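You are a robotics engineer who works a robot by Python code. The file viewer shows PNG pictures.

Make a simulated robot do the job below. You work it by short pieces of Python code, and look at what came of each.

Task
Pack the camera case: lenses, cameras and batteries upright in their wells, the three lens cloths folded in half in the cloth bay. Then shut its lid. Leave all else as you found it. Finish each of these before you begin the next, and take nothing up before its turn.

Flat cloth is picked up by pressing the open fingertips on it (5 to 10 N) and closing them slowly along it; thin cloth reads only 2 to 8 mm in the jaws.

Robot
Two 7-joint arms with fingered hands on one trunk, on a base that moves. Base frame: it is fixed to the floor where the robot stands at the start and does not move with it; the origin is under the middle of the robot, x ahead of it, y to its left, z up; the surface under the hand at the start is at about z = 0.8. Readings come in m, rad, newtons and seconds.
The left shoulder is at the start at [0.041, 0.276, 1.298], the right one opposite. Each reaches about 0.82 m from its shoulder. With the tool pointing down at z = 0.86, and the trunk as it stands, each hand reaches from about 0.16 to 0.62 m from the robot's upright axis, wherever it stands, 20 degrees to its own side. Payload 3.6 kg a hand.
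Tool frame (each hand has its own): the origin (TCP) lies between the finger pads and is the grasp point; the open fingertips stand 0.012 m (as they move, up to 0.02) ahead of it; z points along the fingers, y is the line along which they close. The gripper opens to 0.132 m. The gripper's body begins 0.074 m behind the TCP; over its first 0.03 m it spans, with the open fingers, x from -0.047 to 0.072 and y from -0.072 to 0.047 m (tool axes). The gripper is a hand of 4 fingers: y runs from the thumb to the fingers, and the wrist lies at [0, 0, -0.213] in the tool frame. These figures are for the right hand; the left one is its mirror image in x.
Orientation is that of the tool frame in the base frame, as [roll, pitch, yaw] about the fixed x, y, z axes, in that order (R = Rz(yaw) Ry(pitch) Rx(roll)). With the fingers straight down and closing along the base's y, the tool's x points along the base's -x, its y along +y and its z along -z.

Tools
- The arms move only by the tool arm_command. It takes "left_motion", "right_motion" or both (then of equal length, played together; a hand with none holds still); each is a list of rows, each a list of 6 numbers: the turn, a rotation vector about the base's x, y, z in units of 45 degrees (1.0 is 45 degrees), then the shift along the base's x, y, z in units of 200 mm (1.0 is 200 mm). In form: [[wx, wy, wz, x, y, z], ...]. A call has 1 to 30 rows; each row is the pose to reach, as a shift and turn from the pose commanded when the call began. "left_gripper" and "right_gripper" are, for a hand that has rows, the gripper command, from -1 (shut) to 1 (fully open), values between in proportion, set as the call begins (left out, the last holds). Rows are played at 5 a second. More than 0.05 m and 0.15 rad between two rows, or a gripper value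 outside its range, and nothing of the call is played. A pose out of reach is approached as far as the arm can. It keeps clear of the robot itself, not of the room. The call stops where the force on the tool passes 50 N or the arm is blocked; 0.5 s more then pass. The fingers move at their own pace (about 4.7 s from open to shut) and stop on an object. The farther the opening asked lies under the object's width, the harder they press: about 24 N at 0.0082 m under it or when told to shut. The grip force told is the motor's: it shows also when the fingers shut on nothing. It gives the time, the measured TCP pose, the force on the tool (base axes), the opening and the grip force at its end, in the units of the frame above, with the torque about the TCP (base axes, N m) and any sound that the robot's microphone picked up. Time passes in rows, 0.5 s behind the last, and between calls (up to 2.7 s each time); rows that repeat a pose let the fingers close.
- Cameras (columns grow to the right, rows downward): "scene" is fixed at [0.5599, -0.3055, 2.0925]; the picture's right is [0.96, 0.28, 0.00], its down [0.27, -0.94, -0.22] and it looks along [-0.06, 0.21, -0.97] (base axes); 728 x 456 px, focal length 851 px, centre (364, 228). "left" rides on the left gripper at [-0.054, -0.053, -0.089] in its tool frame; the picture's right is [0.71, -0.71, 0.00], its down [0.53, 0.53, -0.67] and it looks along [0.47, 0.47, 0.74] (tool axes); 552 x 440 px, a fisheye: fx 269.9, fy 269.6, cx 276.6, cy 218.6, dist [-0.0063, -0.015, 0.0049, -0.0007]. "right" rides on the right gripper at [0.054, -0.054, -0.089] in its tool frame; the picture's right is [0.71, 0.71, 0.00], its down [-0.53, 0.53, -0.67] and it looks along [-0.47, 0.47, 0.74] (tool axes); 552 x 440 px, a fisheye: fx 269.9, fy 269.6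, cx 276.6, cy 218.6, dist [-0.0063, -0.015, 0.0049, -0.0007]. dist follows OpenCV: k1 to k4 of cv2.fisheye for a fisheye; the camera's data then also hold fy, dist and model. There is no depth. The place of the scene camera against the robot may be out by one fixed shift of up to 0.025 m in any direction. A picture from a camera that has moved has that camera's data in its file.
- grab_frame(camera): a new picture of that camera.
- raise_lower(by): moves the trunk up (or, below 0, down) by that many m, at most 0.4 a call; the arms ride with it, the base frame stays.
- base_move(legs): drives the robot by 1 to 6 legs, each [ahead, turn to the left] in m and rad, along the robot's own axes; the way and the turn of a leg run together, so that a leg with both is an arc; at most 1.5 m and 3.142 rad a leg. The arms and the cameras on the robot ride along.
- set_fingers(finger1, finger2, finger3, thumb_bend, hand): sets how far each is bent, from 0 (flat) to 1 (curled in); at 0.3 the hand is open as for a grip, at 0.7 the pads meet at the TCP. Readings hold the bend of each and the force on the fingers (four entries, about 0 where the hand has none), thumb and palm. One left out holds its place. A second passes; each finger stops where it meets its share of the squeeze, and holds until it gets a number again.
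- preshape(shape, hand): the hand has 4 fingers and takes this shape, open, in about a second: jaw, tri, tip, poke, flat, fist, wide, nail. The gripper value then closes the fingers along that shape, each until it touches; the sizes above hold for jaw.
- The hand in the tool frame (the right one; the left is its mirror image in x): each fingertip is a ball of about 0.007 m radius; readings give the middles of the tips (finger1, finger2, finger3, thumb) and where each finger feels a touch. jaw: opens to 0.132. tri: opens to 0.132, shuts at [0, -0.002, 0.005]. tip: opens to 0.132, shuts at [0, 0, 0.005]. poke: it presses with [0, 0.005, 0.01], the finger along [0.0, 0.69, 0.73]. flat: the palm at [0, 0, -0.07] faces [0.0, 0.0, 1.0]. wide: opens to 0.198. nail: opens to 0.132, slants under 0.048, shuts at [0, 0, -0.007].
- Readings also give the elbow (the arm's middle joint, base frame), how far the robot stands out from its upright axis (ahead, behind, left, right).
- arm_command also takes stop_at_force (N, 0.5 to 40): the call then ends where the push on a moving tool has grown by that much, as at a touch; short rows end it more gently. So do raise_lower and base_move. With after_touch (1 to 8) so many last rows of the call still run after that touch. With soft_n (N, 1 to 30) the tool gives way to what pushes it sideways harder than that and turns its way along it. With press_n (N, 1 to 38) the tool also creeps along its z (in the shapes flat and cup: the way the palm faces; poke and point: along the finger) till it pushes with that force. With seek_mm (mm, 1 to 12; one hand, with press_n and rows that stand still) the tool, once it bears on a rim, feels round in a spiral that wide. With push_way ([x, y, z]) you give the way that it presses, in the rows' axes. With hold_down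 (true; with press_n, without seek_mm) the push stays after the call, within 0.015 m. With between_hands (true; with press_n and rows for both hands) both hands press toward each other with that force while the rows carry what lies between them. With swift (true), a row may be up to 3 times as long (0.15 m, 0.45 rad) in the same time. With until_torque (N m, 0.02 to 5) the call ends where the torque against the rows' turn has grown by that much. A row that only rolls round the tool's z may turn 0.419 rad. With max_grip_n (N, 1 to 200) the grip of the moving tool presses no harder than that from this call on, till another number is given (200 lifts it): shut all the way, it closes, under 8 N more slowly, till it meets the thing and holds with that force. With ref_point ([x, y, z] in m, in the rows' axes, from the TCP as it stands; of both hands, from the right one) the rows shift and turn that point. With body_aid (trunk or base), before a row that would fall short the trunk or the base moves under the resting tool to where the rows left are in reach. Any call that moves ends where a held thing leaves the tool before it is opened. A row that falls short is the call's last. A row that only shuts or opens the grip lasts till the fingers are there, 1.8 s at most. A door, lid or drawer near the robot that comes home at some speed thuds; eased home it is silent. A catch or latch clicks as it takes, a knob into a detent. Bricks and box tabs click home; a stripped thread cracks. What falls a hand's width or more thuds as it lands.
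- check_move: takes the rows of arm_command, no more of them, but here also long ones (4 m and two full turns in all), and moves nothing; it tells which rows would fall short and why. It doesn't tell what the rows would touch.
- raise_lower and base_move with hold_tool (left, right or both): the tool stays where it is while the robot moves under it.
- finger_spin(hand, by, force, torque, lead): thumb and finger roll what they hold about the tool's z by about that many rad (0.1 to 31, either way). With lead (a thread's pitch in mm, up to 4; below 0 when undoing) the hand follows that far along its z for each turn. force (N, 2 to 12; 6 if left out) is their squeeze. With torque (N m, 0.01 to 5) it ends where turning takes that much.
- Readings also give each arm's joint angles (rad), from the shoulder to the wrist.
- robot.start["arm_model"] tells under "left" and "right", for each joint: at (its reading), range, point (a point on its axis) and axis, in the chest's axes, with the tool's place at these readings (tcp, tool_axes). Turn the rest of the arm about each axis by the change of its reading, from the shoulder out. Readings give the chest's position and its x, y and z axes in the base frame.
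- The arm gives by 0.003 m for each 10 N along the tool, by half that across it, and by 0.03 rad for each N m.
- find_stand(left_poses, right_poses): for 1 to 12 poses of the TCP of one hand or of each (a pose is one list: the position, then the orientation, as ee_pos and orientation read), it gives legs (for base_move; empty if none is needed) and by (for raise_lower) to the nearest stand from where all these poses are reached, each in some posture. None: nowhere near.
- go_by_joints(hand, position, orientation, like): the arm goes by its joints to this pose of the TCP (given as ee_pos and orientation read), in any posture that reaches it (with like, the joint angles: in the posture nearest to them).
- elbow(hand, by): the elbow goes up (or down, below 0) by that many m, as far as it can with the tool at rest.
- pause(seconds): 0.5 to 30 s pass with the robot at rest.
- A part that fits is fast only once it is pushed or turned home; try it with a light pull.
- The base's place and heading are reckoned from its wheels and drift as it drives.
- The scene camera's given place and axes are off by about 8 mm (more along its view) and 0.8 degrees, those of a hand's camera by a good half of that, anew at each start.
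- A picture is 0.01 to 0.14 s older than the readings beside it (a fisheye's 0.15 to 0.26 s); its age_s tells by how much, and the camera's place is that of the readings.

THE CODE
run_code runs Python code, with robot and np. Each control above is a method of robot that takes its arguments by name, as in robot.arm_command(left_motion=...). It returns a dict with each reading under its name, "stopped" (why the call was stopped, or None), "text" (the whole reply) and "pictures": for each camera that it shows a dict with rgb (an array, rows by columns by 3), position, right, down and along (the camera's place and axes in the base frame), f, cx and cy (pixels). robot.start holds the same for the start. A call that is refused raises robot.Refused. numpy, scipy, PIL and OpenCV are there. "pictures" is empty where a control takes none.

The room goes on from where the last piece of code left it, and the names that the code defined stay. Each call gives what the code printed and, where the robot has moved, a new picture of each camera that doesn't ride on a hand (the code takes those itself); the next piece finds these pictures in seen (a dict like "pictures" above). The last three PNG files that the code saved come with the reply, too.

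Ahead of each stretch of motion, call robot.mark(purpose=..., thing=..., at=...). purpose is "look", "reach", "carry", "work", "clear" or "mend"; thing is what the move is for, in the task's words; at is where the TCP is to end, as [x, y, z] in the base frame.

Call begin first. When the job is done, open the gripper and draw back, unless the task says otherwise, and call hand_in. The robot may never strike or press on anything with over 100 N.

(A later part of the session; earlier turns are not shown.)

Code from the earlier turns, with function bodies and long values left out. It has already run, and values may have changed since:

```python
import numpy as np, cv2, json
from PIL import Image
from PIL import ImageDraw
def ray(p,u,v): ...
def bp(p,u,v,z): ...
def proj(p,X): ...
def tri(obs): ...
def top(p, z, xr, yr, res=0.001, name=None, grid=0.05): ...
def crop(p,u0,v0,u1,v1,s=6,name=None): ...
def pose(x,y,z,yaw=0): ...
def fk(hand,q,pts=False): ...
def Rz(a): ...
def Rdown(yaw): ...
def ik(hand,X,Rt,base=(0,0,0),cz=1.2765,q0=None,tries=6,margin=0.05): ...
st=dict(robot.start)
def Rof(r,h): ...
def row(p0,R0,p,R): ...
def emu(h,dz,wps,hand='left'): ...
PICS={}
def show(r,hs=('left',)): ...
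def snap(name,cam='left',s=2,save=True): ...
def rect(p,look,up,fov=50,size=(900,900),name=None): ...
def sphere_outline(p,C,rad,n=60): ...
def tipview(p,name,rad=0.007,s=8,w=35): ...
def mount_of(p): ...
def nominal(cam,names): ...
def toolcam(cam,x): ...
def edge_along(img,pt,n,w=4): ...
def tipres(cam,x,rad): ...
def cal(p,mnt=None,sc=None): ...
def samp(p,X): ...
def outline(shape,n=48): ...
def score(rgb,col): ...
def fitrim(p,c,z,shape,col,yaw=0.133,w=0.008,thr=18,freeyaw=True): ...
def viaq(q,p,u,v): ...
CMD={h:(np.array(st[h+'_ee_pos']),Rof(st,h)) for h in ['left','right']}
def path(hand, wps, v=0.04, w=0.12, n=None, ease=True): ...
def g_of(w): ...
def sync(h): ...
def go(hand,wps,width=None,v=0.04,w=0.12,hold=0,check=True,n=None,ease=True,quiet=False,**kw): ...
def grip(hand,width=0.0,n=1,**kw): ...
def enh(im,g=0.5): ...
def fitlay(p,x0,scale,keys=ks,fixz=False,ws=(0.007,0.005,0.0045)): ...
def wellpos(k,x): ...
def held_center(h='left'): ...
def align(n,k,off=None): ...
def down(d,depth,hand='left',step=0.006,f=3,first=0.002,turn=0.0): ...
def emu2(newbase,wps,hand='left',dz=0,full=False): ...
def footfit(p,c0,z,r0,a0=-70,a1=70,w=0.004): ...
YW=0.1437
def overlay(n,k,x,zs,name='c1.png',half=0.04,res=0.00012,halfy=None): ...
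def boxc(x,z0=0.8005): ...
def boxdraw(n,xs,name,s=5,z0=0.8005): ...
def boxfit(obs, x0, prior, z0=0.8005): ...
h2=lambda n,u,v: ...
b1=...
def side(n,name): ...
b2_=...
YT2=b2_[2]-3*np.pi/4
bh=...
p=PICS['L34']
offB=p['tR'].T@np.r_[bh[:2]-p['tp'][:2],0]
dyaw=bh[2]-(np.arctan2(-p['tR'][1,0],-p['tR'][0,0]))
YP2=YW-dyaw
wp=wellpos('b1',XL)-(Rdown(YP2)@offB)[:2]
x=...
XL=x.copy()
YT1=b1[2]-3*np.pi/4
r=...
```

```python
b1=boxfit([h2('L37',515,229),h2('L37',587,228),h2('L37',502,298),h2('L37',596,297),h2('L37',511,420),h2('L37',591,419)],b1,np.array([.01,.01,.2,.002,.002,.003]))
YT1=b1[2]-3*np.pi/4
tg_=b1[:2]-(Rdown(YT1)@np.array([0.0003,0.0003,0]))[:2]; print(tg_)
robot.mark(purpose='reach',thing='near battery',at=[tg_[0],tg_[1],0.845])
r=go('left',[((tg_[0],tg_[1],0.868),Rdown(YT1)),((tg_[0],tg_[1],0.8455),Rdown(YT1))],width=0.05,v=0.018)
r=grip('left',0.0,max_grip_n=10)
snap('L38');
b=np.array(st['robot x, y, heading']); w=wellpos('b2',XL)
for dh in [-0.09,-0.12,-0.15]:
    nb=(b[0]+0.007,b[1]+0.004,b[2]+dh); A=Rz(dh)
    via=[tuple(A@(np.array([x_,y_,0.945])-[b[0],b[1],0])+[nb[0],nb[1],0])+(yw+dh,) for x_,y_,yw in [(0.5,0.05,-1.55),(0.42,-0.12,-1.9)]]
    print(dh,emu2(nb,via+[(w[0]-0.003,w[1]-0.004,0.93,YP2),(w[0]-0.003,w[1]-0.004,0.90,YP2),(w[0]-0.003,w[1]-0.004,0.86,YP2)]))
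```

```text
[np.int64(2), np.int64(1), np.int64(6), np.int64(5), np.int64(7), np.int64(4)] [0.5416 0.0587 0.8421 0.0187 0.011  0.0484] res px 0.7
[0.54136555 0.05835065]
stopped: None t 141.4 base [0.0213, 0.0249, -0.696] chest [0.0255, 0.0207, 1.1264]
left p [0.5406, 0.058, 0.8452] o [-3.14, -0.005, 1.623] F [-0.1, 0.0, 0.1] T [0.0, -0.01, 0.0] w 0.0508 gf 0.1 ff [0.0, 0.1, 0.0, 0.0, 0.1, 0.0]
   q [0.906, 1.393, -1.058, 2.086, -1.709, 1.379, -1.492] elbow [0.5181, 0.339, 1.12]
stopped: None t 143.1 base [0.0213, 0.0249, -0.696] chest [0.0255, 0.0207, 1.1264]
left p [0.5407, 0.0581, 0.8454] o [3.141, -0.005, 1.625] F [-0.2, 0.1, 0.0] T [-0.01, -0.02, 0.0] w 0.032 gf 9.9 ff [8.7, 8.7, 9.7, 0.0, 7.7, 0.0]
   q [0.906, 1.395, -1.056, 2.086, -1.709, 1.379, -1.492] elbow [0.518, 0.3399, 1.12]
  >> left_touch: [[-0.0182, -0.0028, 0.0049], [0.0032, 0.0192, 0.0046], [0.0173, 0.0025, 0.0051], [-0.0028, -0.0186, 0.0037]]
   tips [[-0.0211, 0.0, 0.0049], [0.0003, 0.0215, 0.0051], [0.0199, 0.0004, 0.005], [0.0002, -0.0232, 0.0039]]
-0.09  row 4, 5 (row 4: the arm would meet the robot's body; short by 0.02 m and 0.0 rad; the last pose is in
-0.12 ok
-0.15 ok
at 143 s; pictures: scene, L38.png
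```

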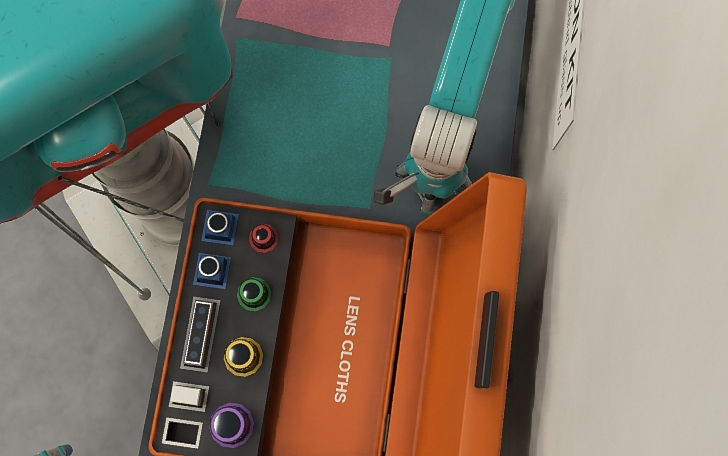

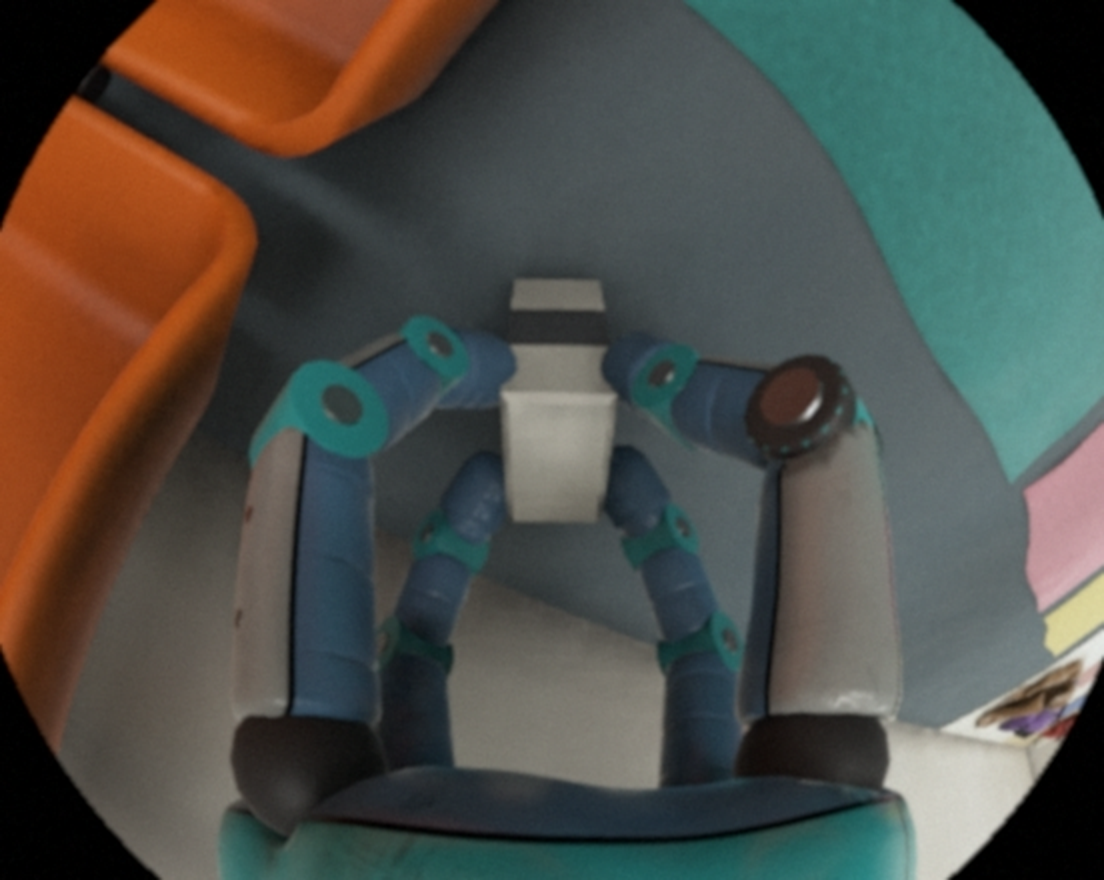

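```python
bh=boxfit([h2('L38',514,280),h2('L38',601,280),h2('L38',500,391),h2('L38',616,391),h2('L38',511,521),h2('L38',599,521)],b1,np.array([.01,.01,.2,.001,.001,.002]))
p=PICS['L38']; offB=p['tR'].T@np.r_[bh[:2]-p['tp'][:2],0]; dyaw=bh[2]-(np.arctan2(-p['tR'][1,0],-p['tR'][0,0])); print(offB,dyaw)
YP2=YW-0.002-dyaw
wp=wellpos('b2',XL)-(Rdown(YP2)@offB)[:2]; dh=-0.145
pre=Rz(-dh)@(np.r_[wp-b[:2]-[0.009,0.005],0.938])+[b[0],b[1],0]; print(wp,pre)
robot.mark(purpose='carry',thing='near battery',at=[wp[0],wp[1],0.87])
r=go('left',[((0.533,0.06,0.885),Rdown(YT1)),((0.475,0.04,0.93),Rdown(YT1-0.08)),((0.42,-0.12,0.945),Rdown(YT1-0.35)),(pre,Rdown(YP2-dh))],v=0.042)
if r:
    r=robot.base_move(legs=[[0,dh]]); show(r); sync('left'); sync('right')
    r=go('left',[((wp[0],wp[1],0.925),Rdown(YP2)),((wp[0],wp[1],0.903),Rdown(YP2))],hold=2,v=0.025)
    snap('L39'); t,x=align('L39','b2',offB); print(t)
    zb=st['left_ee_pos'][2]-PICS['L38']['tp'][2]+0.8005
    overlay('L39','b2',x,[zb,zb+0.0485],half=0.03,res=0.0001)
```

```text
[np.int64(2), np.int64(1), np.int64(6), np.int64(5), np.int64(7), np.int64(4)] [0.5422 0.0586 0.8218 0.0188 0.0107 0.0477] res px 1.4
[4.35855190e-04 1.56577386e-03 3.10725610e-06] 2.3383732734194957
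[ 0.30324346 -0.38234449] [ 0.35094537 -0.3435801   0.938     ]
stopped: None t 146.5 base [0.0213, 0.0249, -0.696] chest [0.0254, 0.0202, 1.1261]
left p [0.35, -0.3442, 0.9378] o [-3.136, -0.005, 1.091] F [-0.2, 0.3, -0.8] T [-0.05, 0.0, 0.0] w 0.032 gf 10.2 ff [8.6, 8.7, 9.6, 0.0, 7.5, 0.0]
   q [1.646, 0.084, -1.183, 0.918, -1.642, 1.627, -1.784] elbow [0.3979, -0.059, 1.1402]
  >> left_touch: [[-0.0184, -0.0026, 0.0041], [0.0033, 0.0206, 0.0046], [0.0171, 0.0023, 0.0045], [-0.0033, -0.0191, 0.0044]]
stopped: None t 148.0 base [0.0244, 0.0314, -0.844] chest [0.0309, 0.0233, 1.1262]
left p [0.299, -0.3844, 0.9378] o [-3.138, -0.003, 0.946] F [-0.1, 0.2, -0.6] T [-0.03, 0.02, 0.0] w 0.032 gf 10.0 ff [8.6, 8.7, 9.6, 0.0, 7.6, 0.0]
   q [1.644, 0.087, -1.185, 0.923, -1.644, 1.625, -1.778] elbow [0.389, -0.11, 1.14]
  >> left_touch: [[-0.0172, -0.0034, 0.0048], [0.0033, 0.0195, 0.005], [0.0175, 0.0029, 0.0046], [-0.0025, -0.0186, 0.0047]]
stopped: None t 149.1 base [0.0244, 0.0314, -0.844] chest [0.0309, 0.0233, 1.1262]
left p [0.3032, -0.3823, 0.9023] o [-3.141, 0.002, 0.945] F [-0.1, 0.1, -0.8] T [-0.02, 0.0, 0.0] w 0.032 gf 9.6 ff [8.4, 8.7, 9.6, 0.0, 7.6, 0.1]
   q [1.585, 0.089, -1.222, 0.944, -1.676, 1.567, -1.777] elbow [0.394, -0.106, 1.1209]
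  >> left_touch: [[-0.0181, -0.0025, 0.0051], [0.0031, 0.0199, 0.0048], [0.0165, 0.0029, 0.0053], [-0.0025, -0.0188, 0.0044]]
fit [ 0.3414 -0.1718  0.1427  0.8449] {'green': 17, 'yellow': 4, 'purple': 10, 'blue2': 1, 'bar': 31, 'b1': 14, 'b2': 11} 0.1 well [ 0.3056 -0.3834] tcp [ 0.3032 -0.3823  0.9023] offset [ 0.0015 -0.0006 -0.    ]
[ 0.30410695 -0.38279566]
at 149 s; pictures: scene, L39.png, c1.png
```

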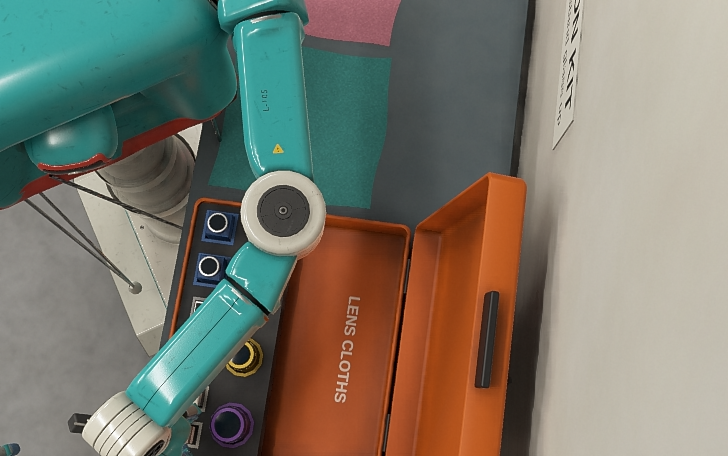

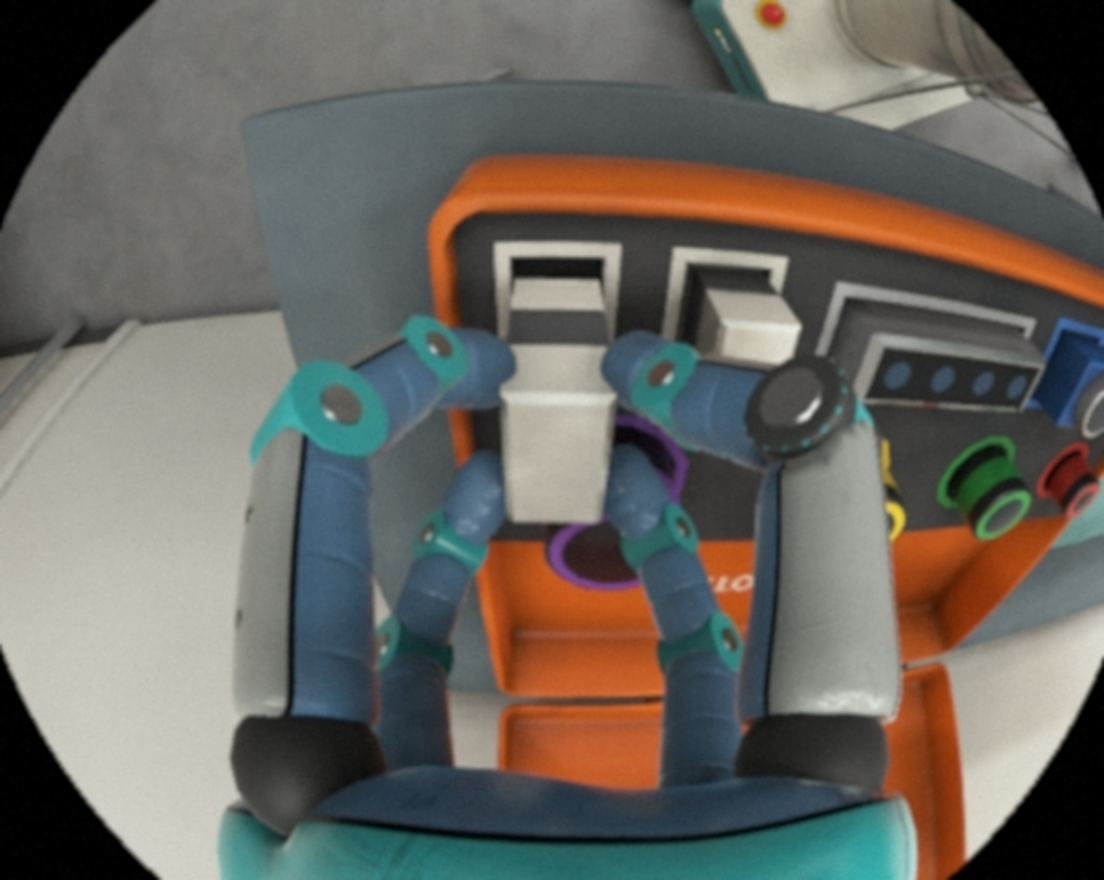

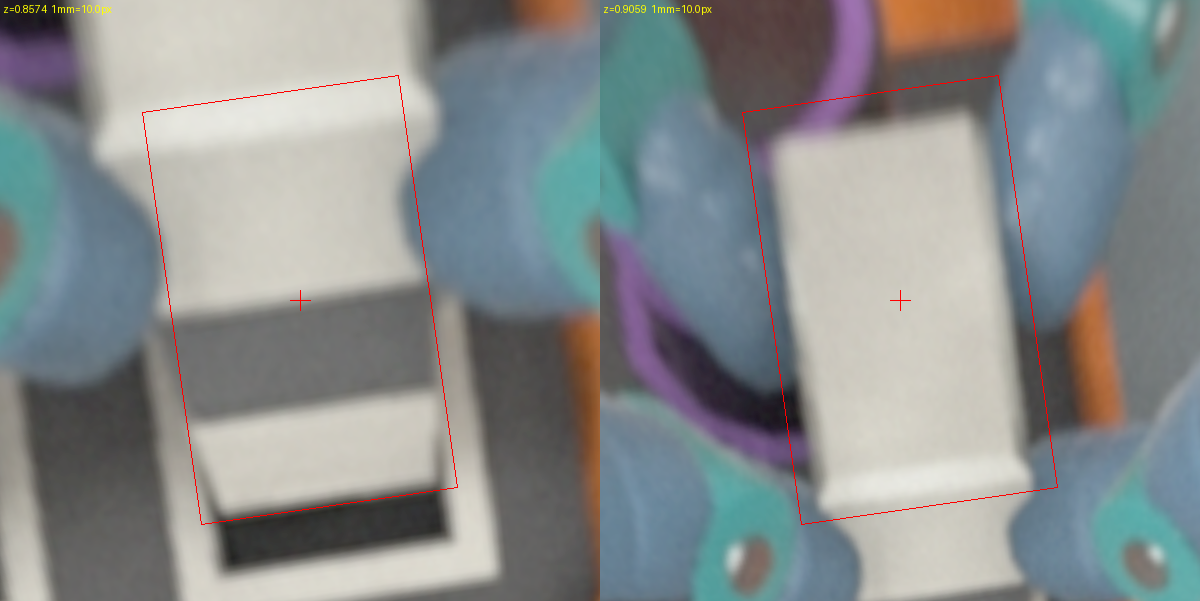

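```python
robot.mark(purpose='carry',thing='near battery',at=[0.3045,-0.3824,0.87])
r=down((0.0013,-0.0002),0.044)
snap('L40');
```

```text
stopped: stopped in row 8 (left hand): the force on the tool changed by as much as was asked; the commanded pose now lies on the row's line, as far along as the tool got t 151.4 base [0.0244, 0.0314, -0.844] chest [0.0308, 0.0234, 1.1262]
left p [0.3047, -0.3826, 0.8709] o [3.14, 0.002, 0.945] F [0.0, 0.0, -0.2] T [-0.03, -0.01, 0.01] w 0.033 gf 9.7 ff [9.4, 9.7, 10.0, 0.0, 8.9, 0.0]
   q [1.539, 0.068, -1.257, 0.916, -1.7, 1.517, -1.792] elbow [0.391, -0.1061, 1.1039]
  >> left_touch: [[-0.0184, -0.0032, 0.0044], [0.0038, 0.0201, 0.0056], [0.0172, 0.0022, 0.0047], [-0.0027, -0.0191, 0.0042]]
at 151 s; pictures: scene, L40.png
```

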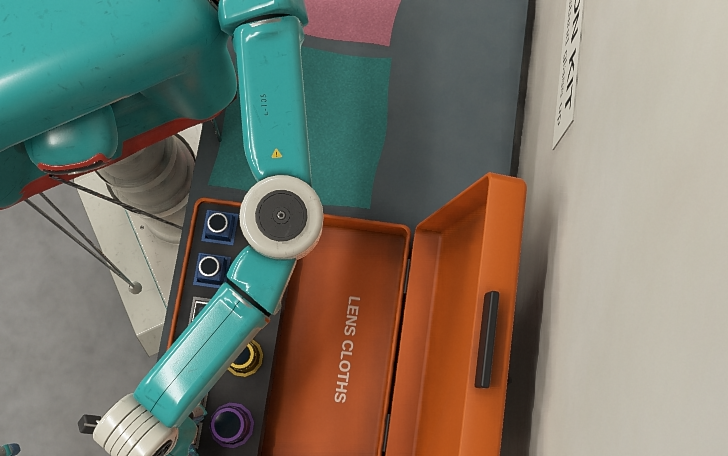

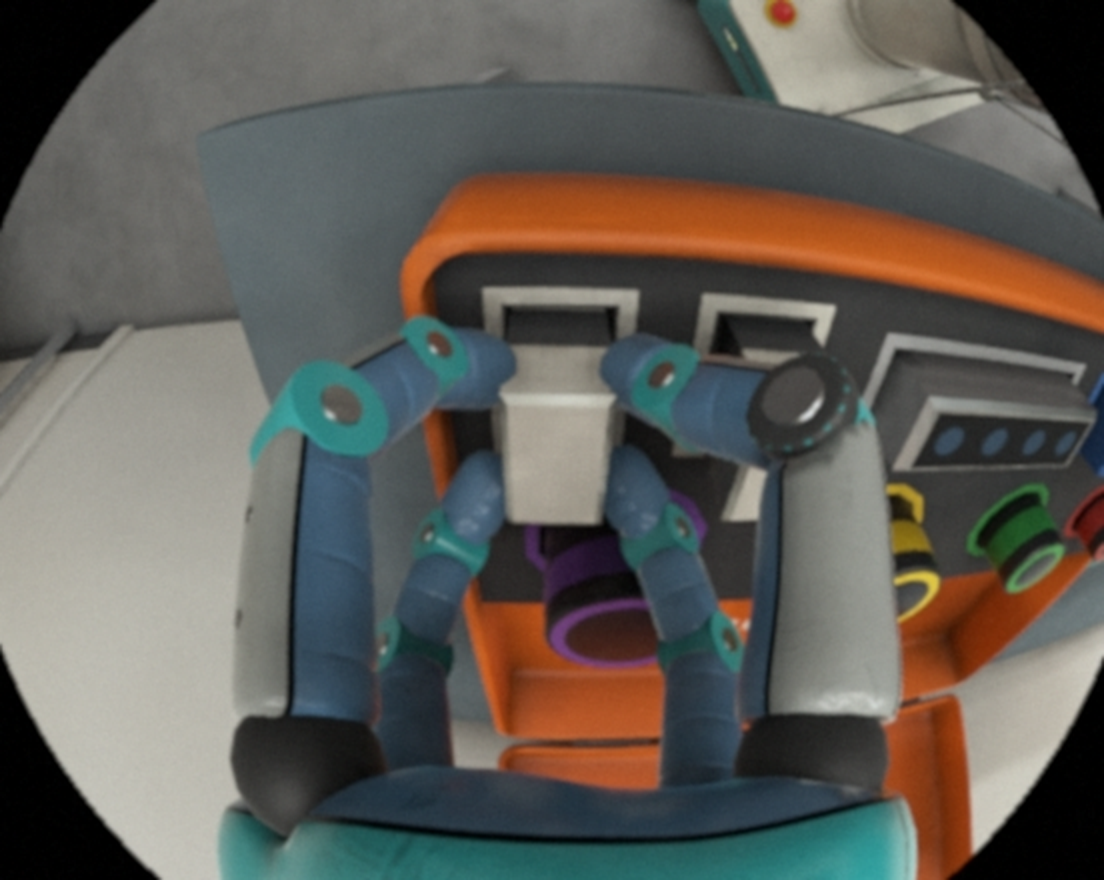

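```python
XL=x.copy()
robot.mark(purpose='clear',thing='near battery',at=[0.305,-0.38,0.92])
r=grip('left',0.043)
top(cal('L0'),0.802,(0.1,0.5),(-0.08,0.6),0.0005,'c1.png')
a=np.array(top(cal('L33'),0.802,(0.08,0.48),(0.25,0.85),0.0008)); b_=np.array(top(cal('L17'),0.802,(0.08,0.48),(0.25,0.85),0.0008))
c_=np.array(top(cal('L1'),0.802,(0.08,0.48),(0.25,0.85),0.0008)); d_=np.array(top(cal('R0'),0.802,(0.08,0.48),(0.25,0.85),0.0008))
Image.fromarray(np.vstack([np.hstack([a,b_]),np.hstack([c_,d_])])).save('c2.png')
top(cal('L25'),0.802,(0.2,0.5),(-0.02,0.4),0.0003,'c3.png',grid=None);
```

```text
stopped: None t 152.7 base [0.0244, 0.0314, -0.844] chest [0.0309, 0.0232, 1.1262]
left p [0.3048, -0.3827, 0.8708] o [-3.141, 0.002, 0.945] F [-0.1, 0.1, 0.0] T [-0.01, 0.0, 0.02] w 0.0413 gf 0.0 ff [0.2, 0.0, 0.0, 0.0, 0.1, 0.0]
   q [1.539, 0.068, -1.257, 0.916, -1.7, 1.517, -1.792] elbow [0.391, -0.1061, 1.1039]
   tips [[-0.0268, 0.0, 0.0048], [0.0002, 0.0281, 0.005], [0.028, -0.0002, 0.0065], [-0.0005, -0.0265, 0.0048]]
at 153 s; pictures: scene, c1.png, c2.png, c3.png
```

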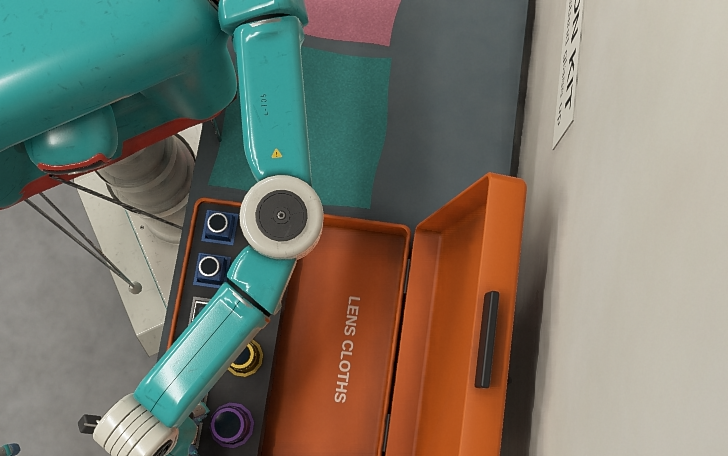

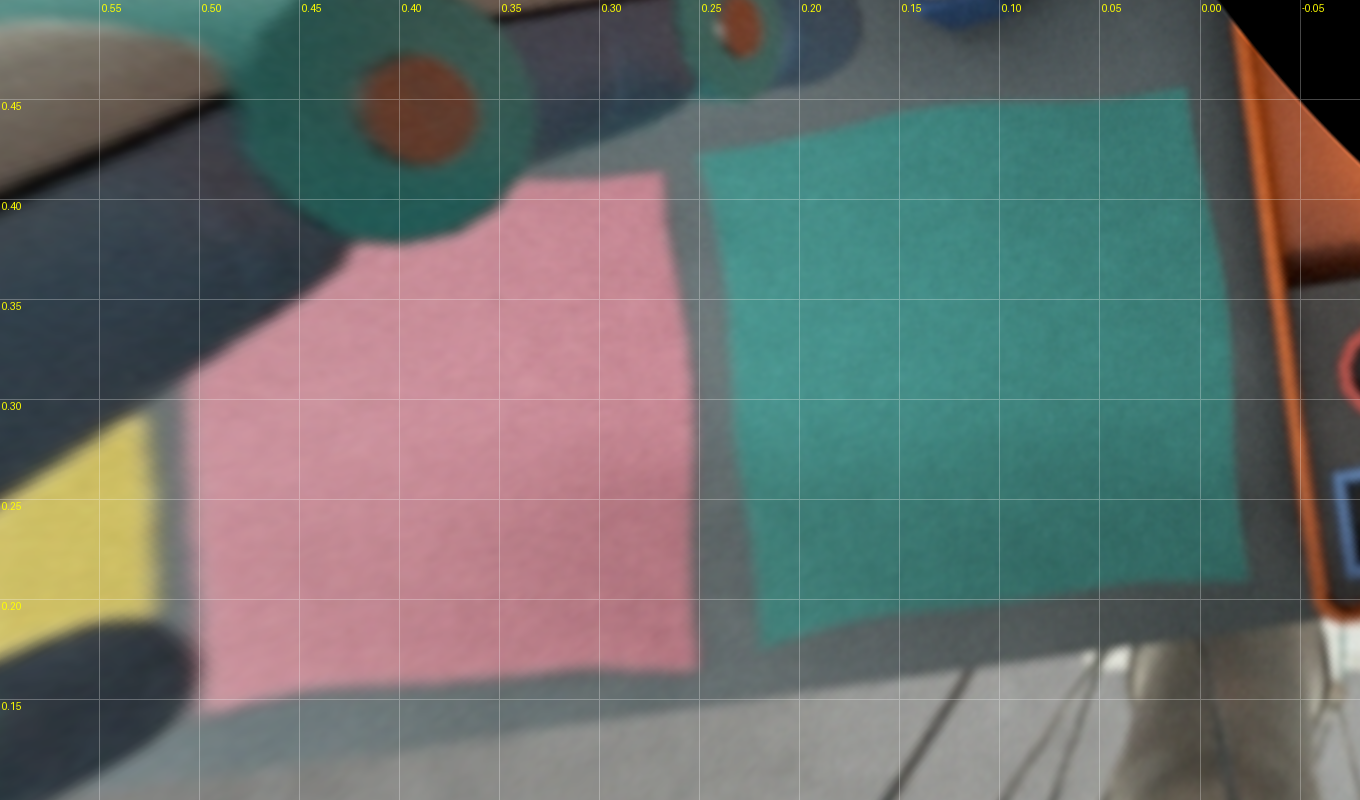

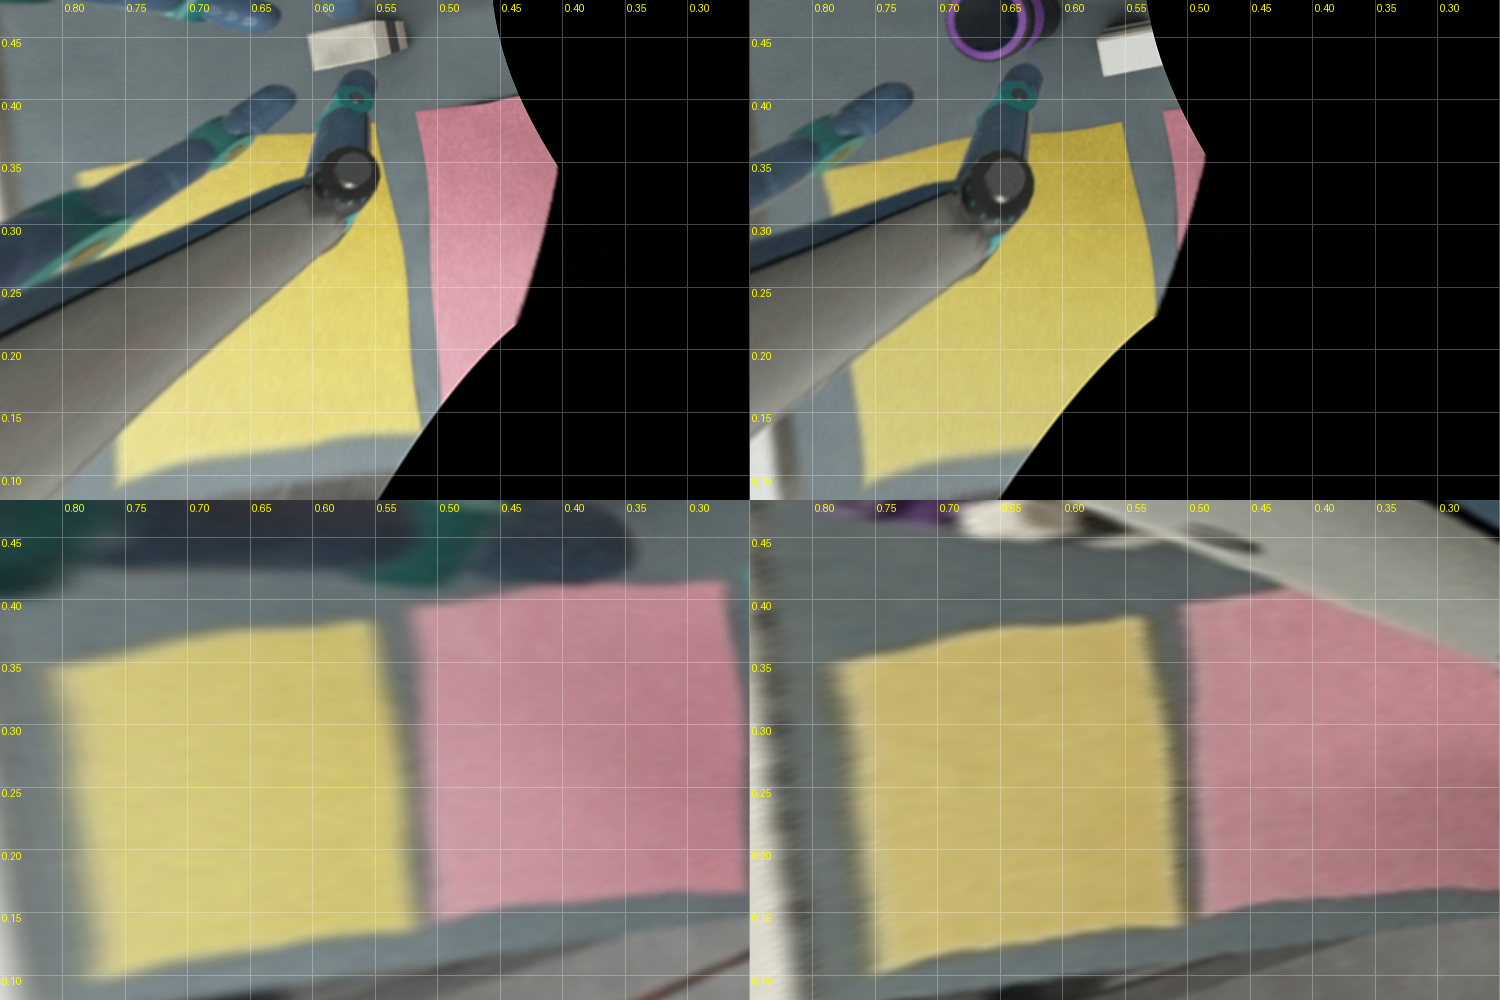

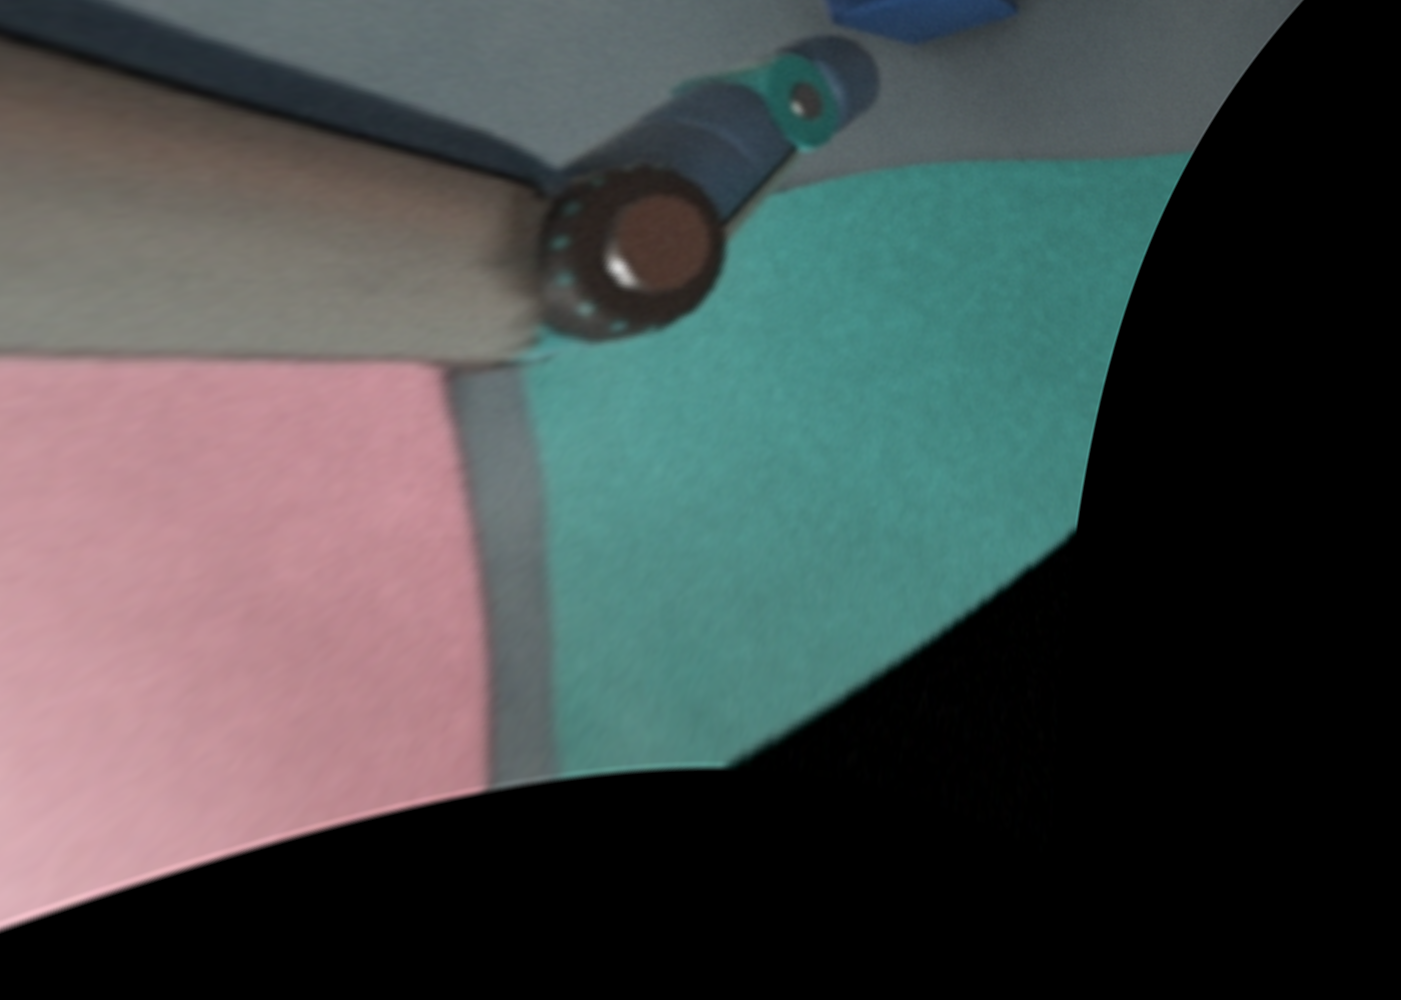

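```python
CO=np.array([0.3405,-0.170]); CY=0.1428
def C2W(X,Y,z): return np.r_[CO+Rz(CY)[:2,:2]@[X,Y],z]
def W2C(P_): return np.r_[Rz(CY)[:2,:2].T@(np.array(P_[:2])-CO),P_[2:]]
def topc(p,z,xr,yr,res=0.0005,grid=0.02,gam=1):
    xs=np.arange(xr[1],xr[0],-res); ys=np.arange(yr[1],yr[0],-res); X,Y=np.meshgrid(xs,ys,indexing='ij')
    Wd=np.stack([X,Y],-1)@Rz(CY)[:2,:2].T+CO
    uv=proj(p,np.concatenate([Wd,np.full(X.shape+(1,),z)],-1)).astype(np.float32)
    a=cv2.remap(np.ascontiguousarray(p['rgb']),uv[...,0],uv[...,1],cv2.INTER_CUBIC); im=Image.fromarray((255*(a/255.)**gam).astype(np.uint8))
    if grid:
        ov=Image.new('RGBA',im.size,(0,0,0,0)); d=ImageDraw.Draw(ov)
        for x_ in np.arange(np.ceil(xr[0]/grid)*grid,xr[1],grid):
            r_=(xr[1]-x_)/res; d.line([(0,r_),(im.width,r_)],fill=(255,255,255,60)); d.text((2,r_),f'{x_:.2f}',fill=(255,255,0,255))
        for y_ in np.arange(np.ceil(yr[0]/grid)*grid,yr[1],grid):
            c_=(yr[1]-y_)/res; d.line([(c_,0),(c_,im.height)],fill=(255,255,255,60)); d.text((c_+2,2),f'{y_:.2f}',fill=(255,255,0,255))
        im=Image.alpha_composite(im.convert('RGBA'),ov).convert('RGB')
    return im
ims=[np.array(topc(cal(n),z,(-0.12,0.26),(-0.28,0.18),0.0007)) for n,z in [('S3',0.85),('L39',0.85),('L19',0.85),('L23',0.85)]]
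Image.fromarray(np.vstack([np.hstack(ims[:2]),np.hstack(ims[2:])])).save('c1.png')
ims=[np.array(topc(cal(n),z,(-0.12,0.26),(-0.28,0.18),0.0007)) for n,z in [('S3',0.806),('L6',0.806),('L19',0.806),('L15',0.806)]]
Image.fromarray(np.vstack([np.hstack(ims[:2]),np.hstack(ims[2:])])).save('c2.png')
```

```text
at 153 s; pictures: c1.png, c2.png
```

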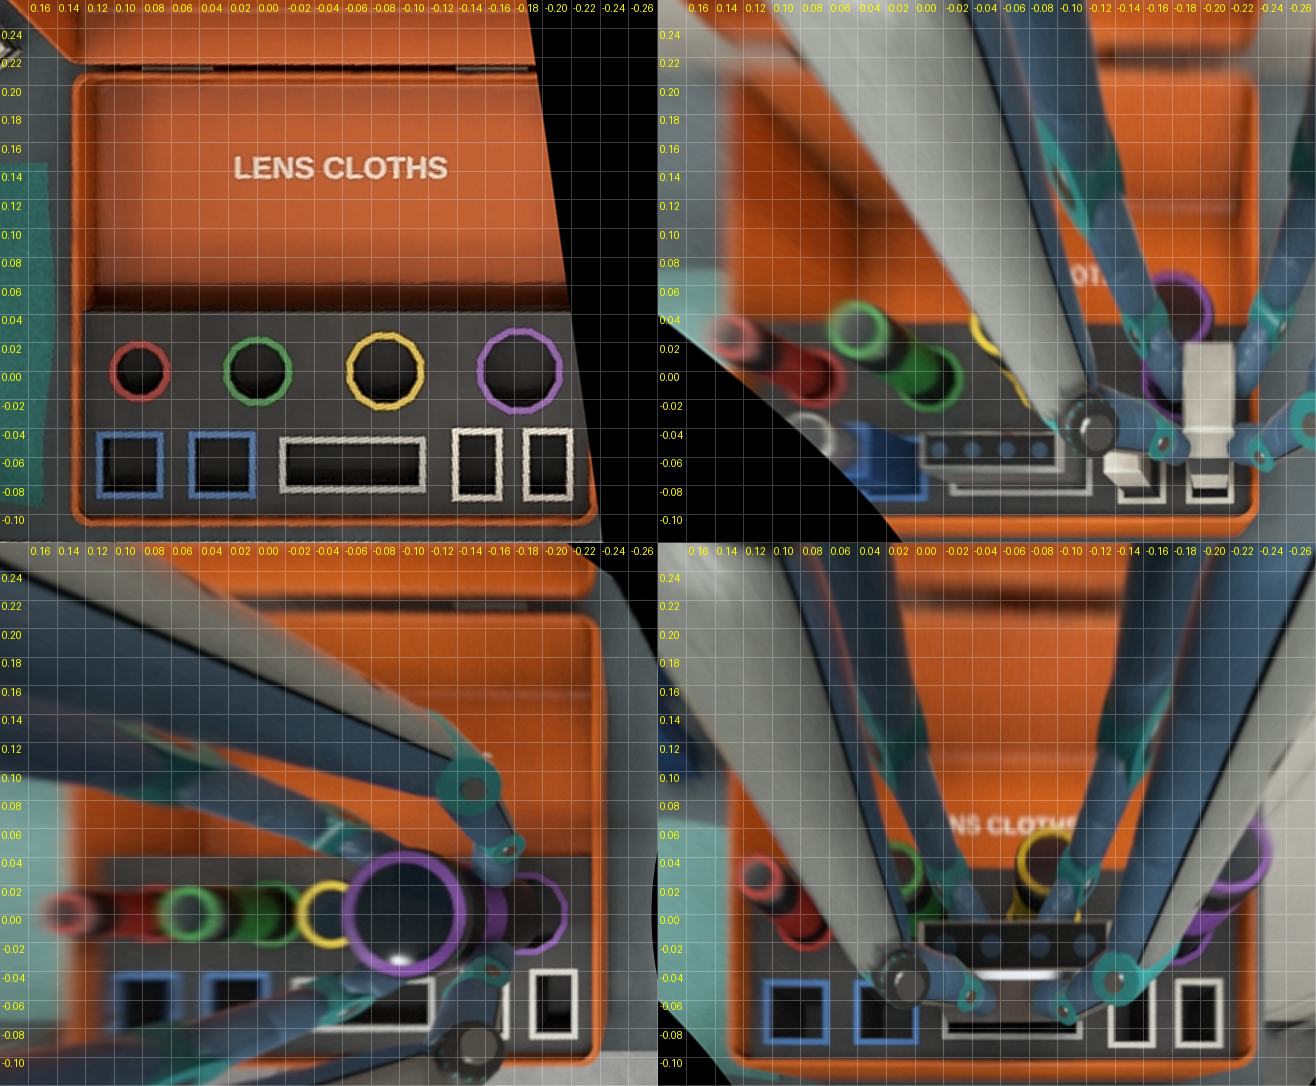

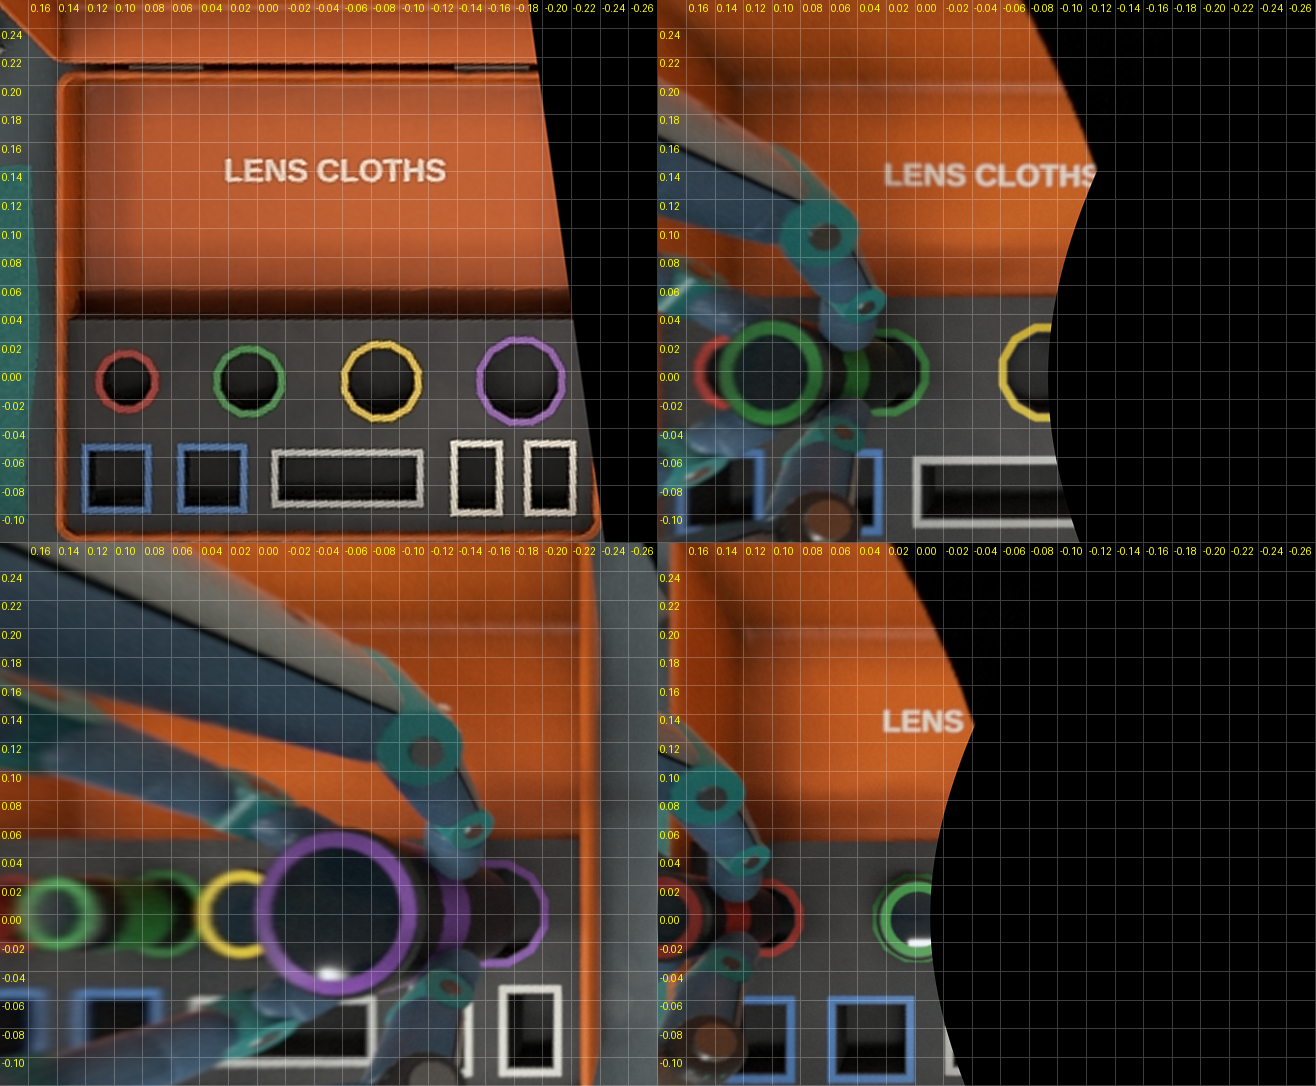

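```python
def emuB(nb,seq,dz=0,pre=None):
    # seq: list of (left pose,right pose) in the world, as seen from stand nb
    b=np.array(st['robot x, y, heading']); A=Rz(b[2]-nb[2]); a={}
    for i,h in enumerate(['left','right']):
        p0,R0=CMD[h]; rows=[]
        if pre: rows+=[row(p0,R0,q[i][0],q[i][1]) if q[i] else [0]*6 for q in pre]
        rows+=[row(p0,R0,A@(np.array(w[i][0])-[nb[0],nb[1],dz])+[b[0],b[1],0],A@w[i][1]) for w in seq]
        a[h+'_motion']=rows
    t=robot.check_move(**a)['text']
    return 'ok' if t.startswith('every') else ' | '.join(l[:170] for l in t.split('\n') if 'short' in l)
YH=CY-np.pi/2; RH=Rdown(YH)
def bay(X,z,Yc=-0.056,half=0.094,R=None): return ((C2W(X,Yc+half,z),RH if R is None else R),(C2W(X,Yc-half,z),RH if R is None else R))
tealL,tealR=np.array([0.306,0.205]),np.array([0.331,0.018])
def pair(l,r_,z): return ((np.r_[l,z],RH),(np.r_[r_,z],RH))
seq=[pair(tealL,tealR,0.95),pair(tealL,tealR,0.812),pair(tealL,tealR,0.98),bay(0.14,0.99),bay(0.195,0.97),bay(0.195,0.92),bay(0.075,0.84)]
pre=[(((0.31,-0.30,0.95),Rdown(-2.1)),None)]
for nb in [(0.005,0.01,-0.1),(0.005,0.01,-0.2),(0.005,0.01,-0.3),(0.03,0.0,-0.1),(0.03,0.0,-0.2),(0.03,0.0,-0.3)]:
    print(nb,emuB(nb,seq,pre=pre))
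```

```text
(0.005, 0.01, -0.1) left hand would fall short: row 5, 6, 8 (row 5: the arm would meet the other arm; short by 0.153 m and 0.0 rad; another posture of the arm reaches the last pose; with bod | right hand would fall short: row 2, 3, 4, 5, 6, 7, 8 (row 2: the arm would meet the robot's body; short by 0.093 m and 0.332 rad; another posture of the arm reaches the l
(0.005, 0.01, -0.2) left hand would fall short: row 2, 3, 4, 5, 8 (row 2: joint 4, 6 at its end (1 is at the shoulder); short by 0.037 m and 0.0 rad; another posture of the arm reaches the l | right hand would fall short: row 2, 3, 4, 5, 6, 7, 8 (row 2: the arm would meet the robot's body; short by 0.111 m and 0.332 rad; another posture of the arm reaches the l
(0.005, 0.01, -0.3) left hand would fall short: row 2, 3, 4, 5 (row 2: joint 4 at its end (1 is at the shoulder); short by 0.082 m and 0.035 rad; another posture of the arm reaches the last  | right hand would fall short: row 2, 3, 4, 5, 6, 7, 8 (row 2: the arm would meet the robot's body; short by 0.128 m and 0.314 rad; another posture of the arm reaches the l
(0.03, 0.0, -0.1) left hand would fall short: row 2, 3, 4, 5, 6, 8 (row 2: joint 4, 6 at its end (1 is at the shoulder); short by 0.034 m and 0.017 rad; another posture of the arm reaches  | right hand would fall short: row 2, 3, 4, 5, 6, 7, 8 (row 2: the arm would meet the robot's body; short by 0.101 m and 0.349 rad; another posture of the arm reaches the l
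(0.03, 0.0, -0.2) left hand would fall short: row 2, 3, 4, 5, 8 (row 2: joint 4, 6 at its end (1 is at the shoulder); short by 0.07 m and 0.0 rad; another posture of the arm reaches the la | right hand would fall short: row 2, 3, 4, 5, 6, 7, 8 (row 2: the arm would meet the robot's body; short by 0.116 m and 0.349 rad; another posture of the arm reaches the l
(0.03, 0.0, -0.3) left hand would fall short: row 2, 3, 4, 5 (row 2: joint 4 at its end (1 is at the shoulder); short by 0.109 m and 0.035 rad; another posture of the arm reaches the last  | right hand would fall short: row 2, 3, 4, 5, 6, 7, 8 (row 2: the arm would meet the robot's body; short by 0.133 m and 0.332 rad; another posture of the arm reaches the l
at 153 s; pictures: scene
```

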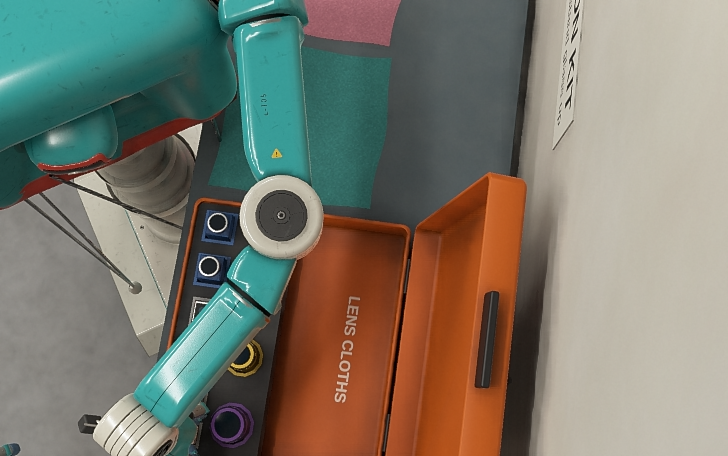

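```python
def rf(nb,x_,y_,z,yaw): # robot-frame pose of stand nb -> world
    return (np.r_[np.array(nb[:2])+Rz(nb[2])[:2,:2]@[x_,y_],z],Rdown(yaw+nb[2]))
for h in [0.1,0.3,0.45]:
    nb=(0.0,0.0,h)
    seq=[(rf(nb,0.42,0.13,0.95,-1.4),rf(nb,0.42,-0.16,0.95,-0.8)),pair(tealL,tealR,0.90),pair(tealL,tealR,0.812),pair(tealL,tealR,0.98)]
    print('teal',h,emuB(nb,seq,pre=pre))
for h in [-0.1,-0.2,-0.3,-0.4]:
    nb=(0.008,0.012,h)
    seq=[(rf(nb,0.42,0.13,0.95,-1.4),rf(nb,0.42,-0.16,0.95,-0.8)),bay(0.12,0.99),bay(0.195,0.97),bay(0.195,0.92),bay(0.075,0.84)]
    print('bay',h,emuB(nb,seq,pre=pre))
```

```text
teal 0.1 right hand would fall short: row 2, 3, 4, 5 (row 2: joint 3, 7 at its end (1 is at the shoulder); short by 0.006 m and 0.035 rad; another posture of the arm reaches the l
teal 0.3 right hand would fall short: row 2, 3, 4, 5 (row 2: joint 3, 7 at its end (1 is at the shoulder); short by 0.006 m and 0.035 rad; another posture of the arm reaches the l
teal 0.45 right hand would fall short: row 2, 3, 4, 5 (row 2: joint 3, 7 at its end (1 is at the shoulder); short by 0.006 m and 0.035 rad; another posture of the arm reaches the l
bay -0.1 right hand would fall short: row 2, 3, 4, 5, 6 (row 2: joint 3, 7 at its end (1 is at the shoulder); short by 0.006 m and 0.035 rad; another posture of the arm reaches th
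bay -0.2 right hand would fall short: row 2, 3, 4, 5, 6 (row 2: joint 3, 7 at its end (1 is at the shoulder); short by 0.006 m and 0.035 rad; another posture of the arm reaches th
bay -0.3 right hand would fall short: row 2, 3, 4, 5, 6 (row 2: joint 3, 7 at its end (1 is at the shoulder); short by 0.006 m and 0.035 rad; another posture of the arm reaches th
bay -0.4 right hand would fall short: row 2, 4, 5, 6 (row 2: joint 3, 7 at its end (1 is at the shoulder); short by 0.006 m and 0.035 rad; the last pose is in reach with the trunk
at 153 s; pictures: scene
```

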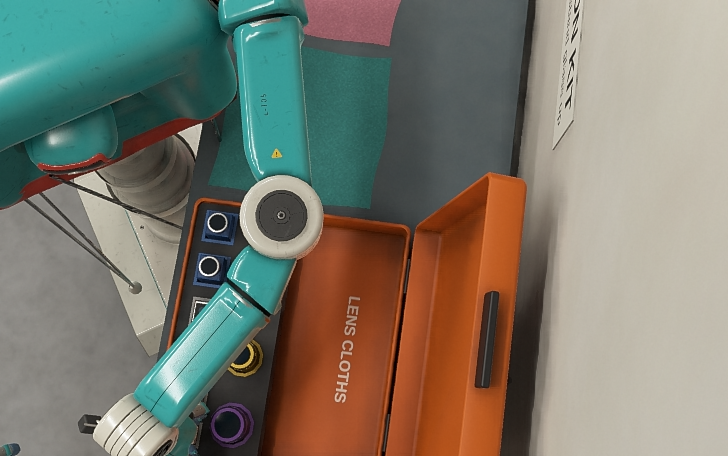

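```python
RHL=Rdown(CY-np.pi/2); RHR=Rdown(CY+np.pi/2)
def bay(X,z,Yc=-0.05,half=0.094): return ((C2W(X,Yc+half,z),RHL),(C2W(X,Yc-half,z),RHR))
def pair(l,r_,z): return ((np.r_[l,z],RHL),(np.r_[r_,z],RHR))
for h in [-0.2,-0.1,0.0,0.1,0.3]:
    nb=(0.004,0.008,h)
    seq=[(rf(nb,0.42,0.13,0.95,-1.4),rf(nb,0.42,-0.16,0.95,0.8)),pair(tealL,tealR,0.90),pair(tealL,tealR,0.812),pair(tealL,tealR,0.98)]
    print('teal',h,emuB(nb,seq,pre=pre))
for h in [0,-0.1,-0.2,-0.3,-0.4]:
    nb=(0.008,0.012,h)
    seq=[(rf(nb,0.42,0.13,0.95,-1.4),rf(nb,0.42,-0.16,0.95,0.8)),bay(0.12,0.99),bay(0.195,0.97),bay(0.195,0.92),bay(0.075,0.84)]
    print('bay',h,emuB(nb,seq,pre=pre))
```

```text
teal -0.2 left hand would fall short: row 3, 4, 5 (row 3: joint 4, 6 at its end (1 is at the shoulder); short by 0.032 m and 0.017 rad; another posture of the arm reaches the last 
teal -0.1 ok
teal 0.0 ok
teal 0.1 ok
teal 0.3 ok
bay 0 left hand would fall short: row 4, 5, 6 (row 4: the arm would meet the robot's body; short by 0.075 m and 0.0 rad; another posture of the arm reaches the last pose; with 
bay -0.1 ok
bay -0.2 ok
bay -0.3 ok
bay -0.4 right hand would fall short: row 4, 5 (row 4: the arm is stretched; short by 0.006 m and 0.0 rad; the last pose is in reach with the trunk moved by -0.25 m; with body_aid
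at 153 s; pictures: scene
```

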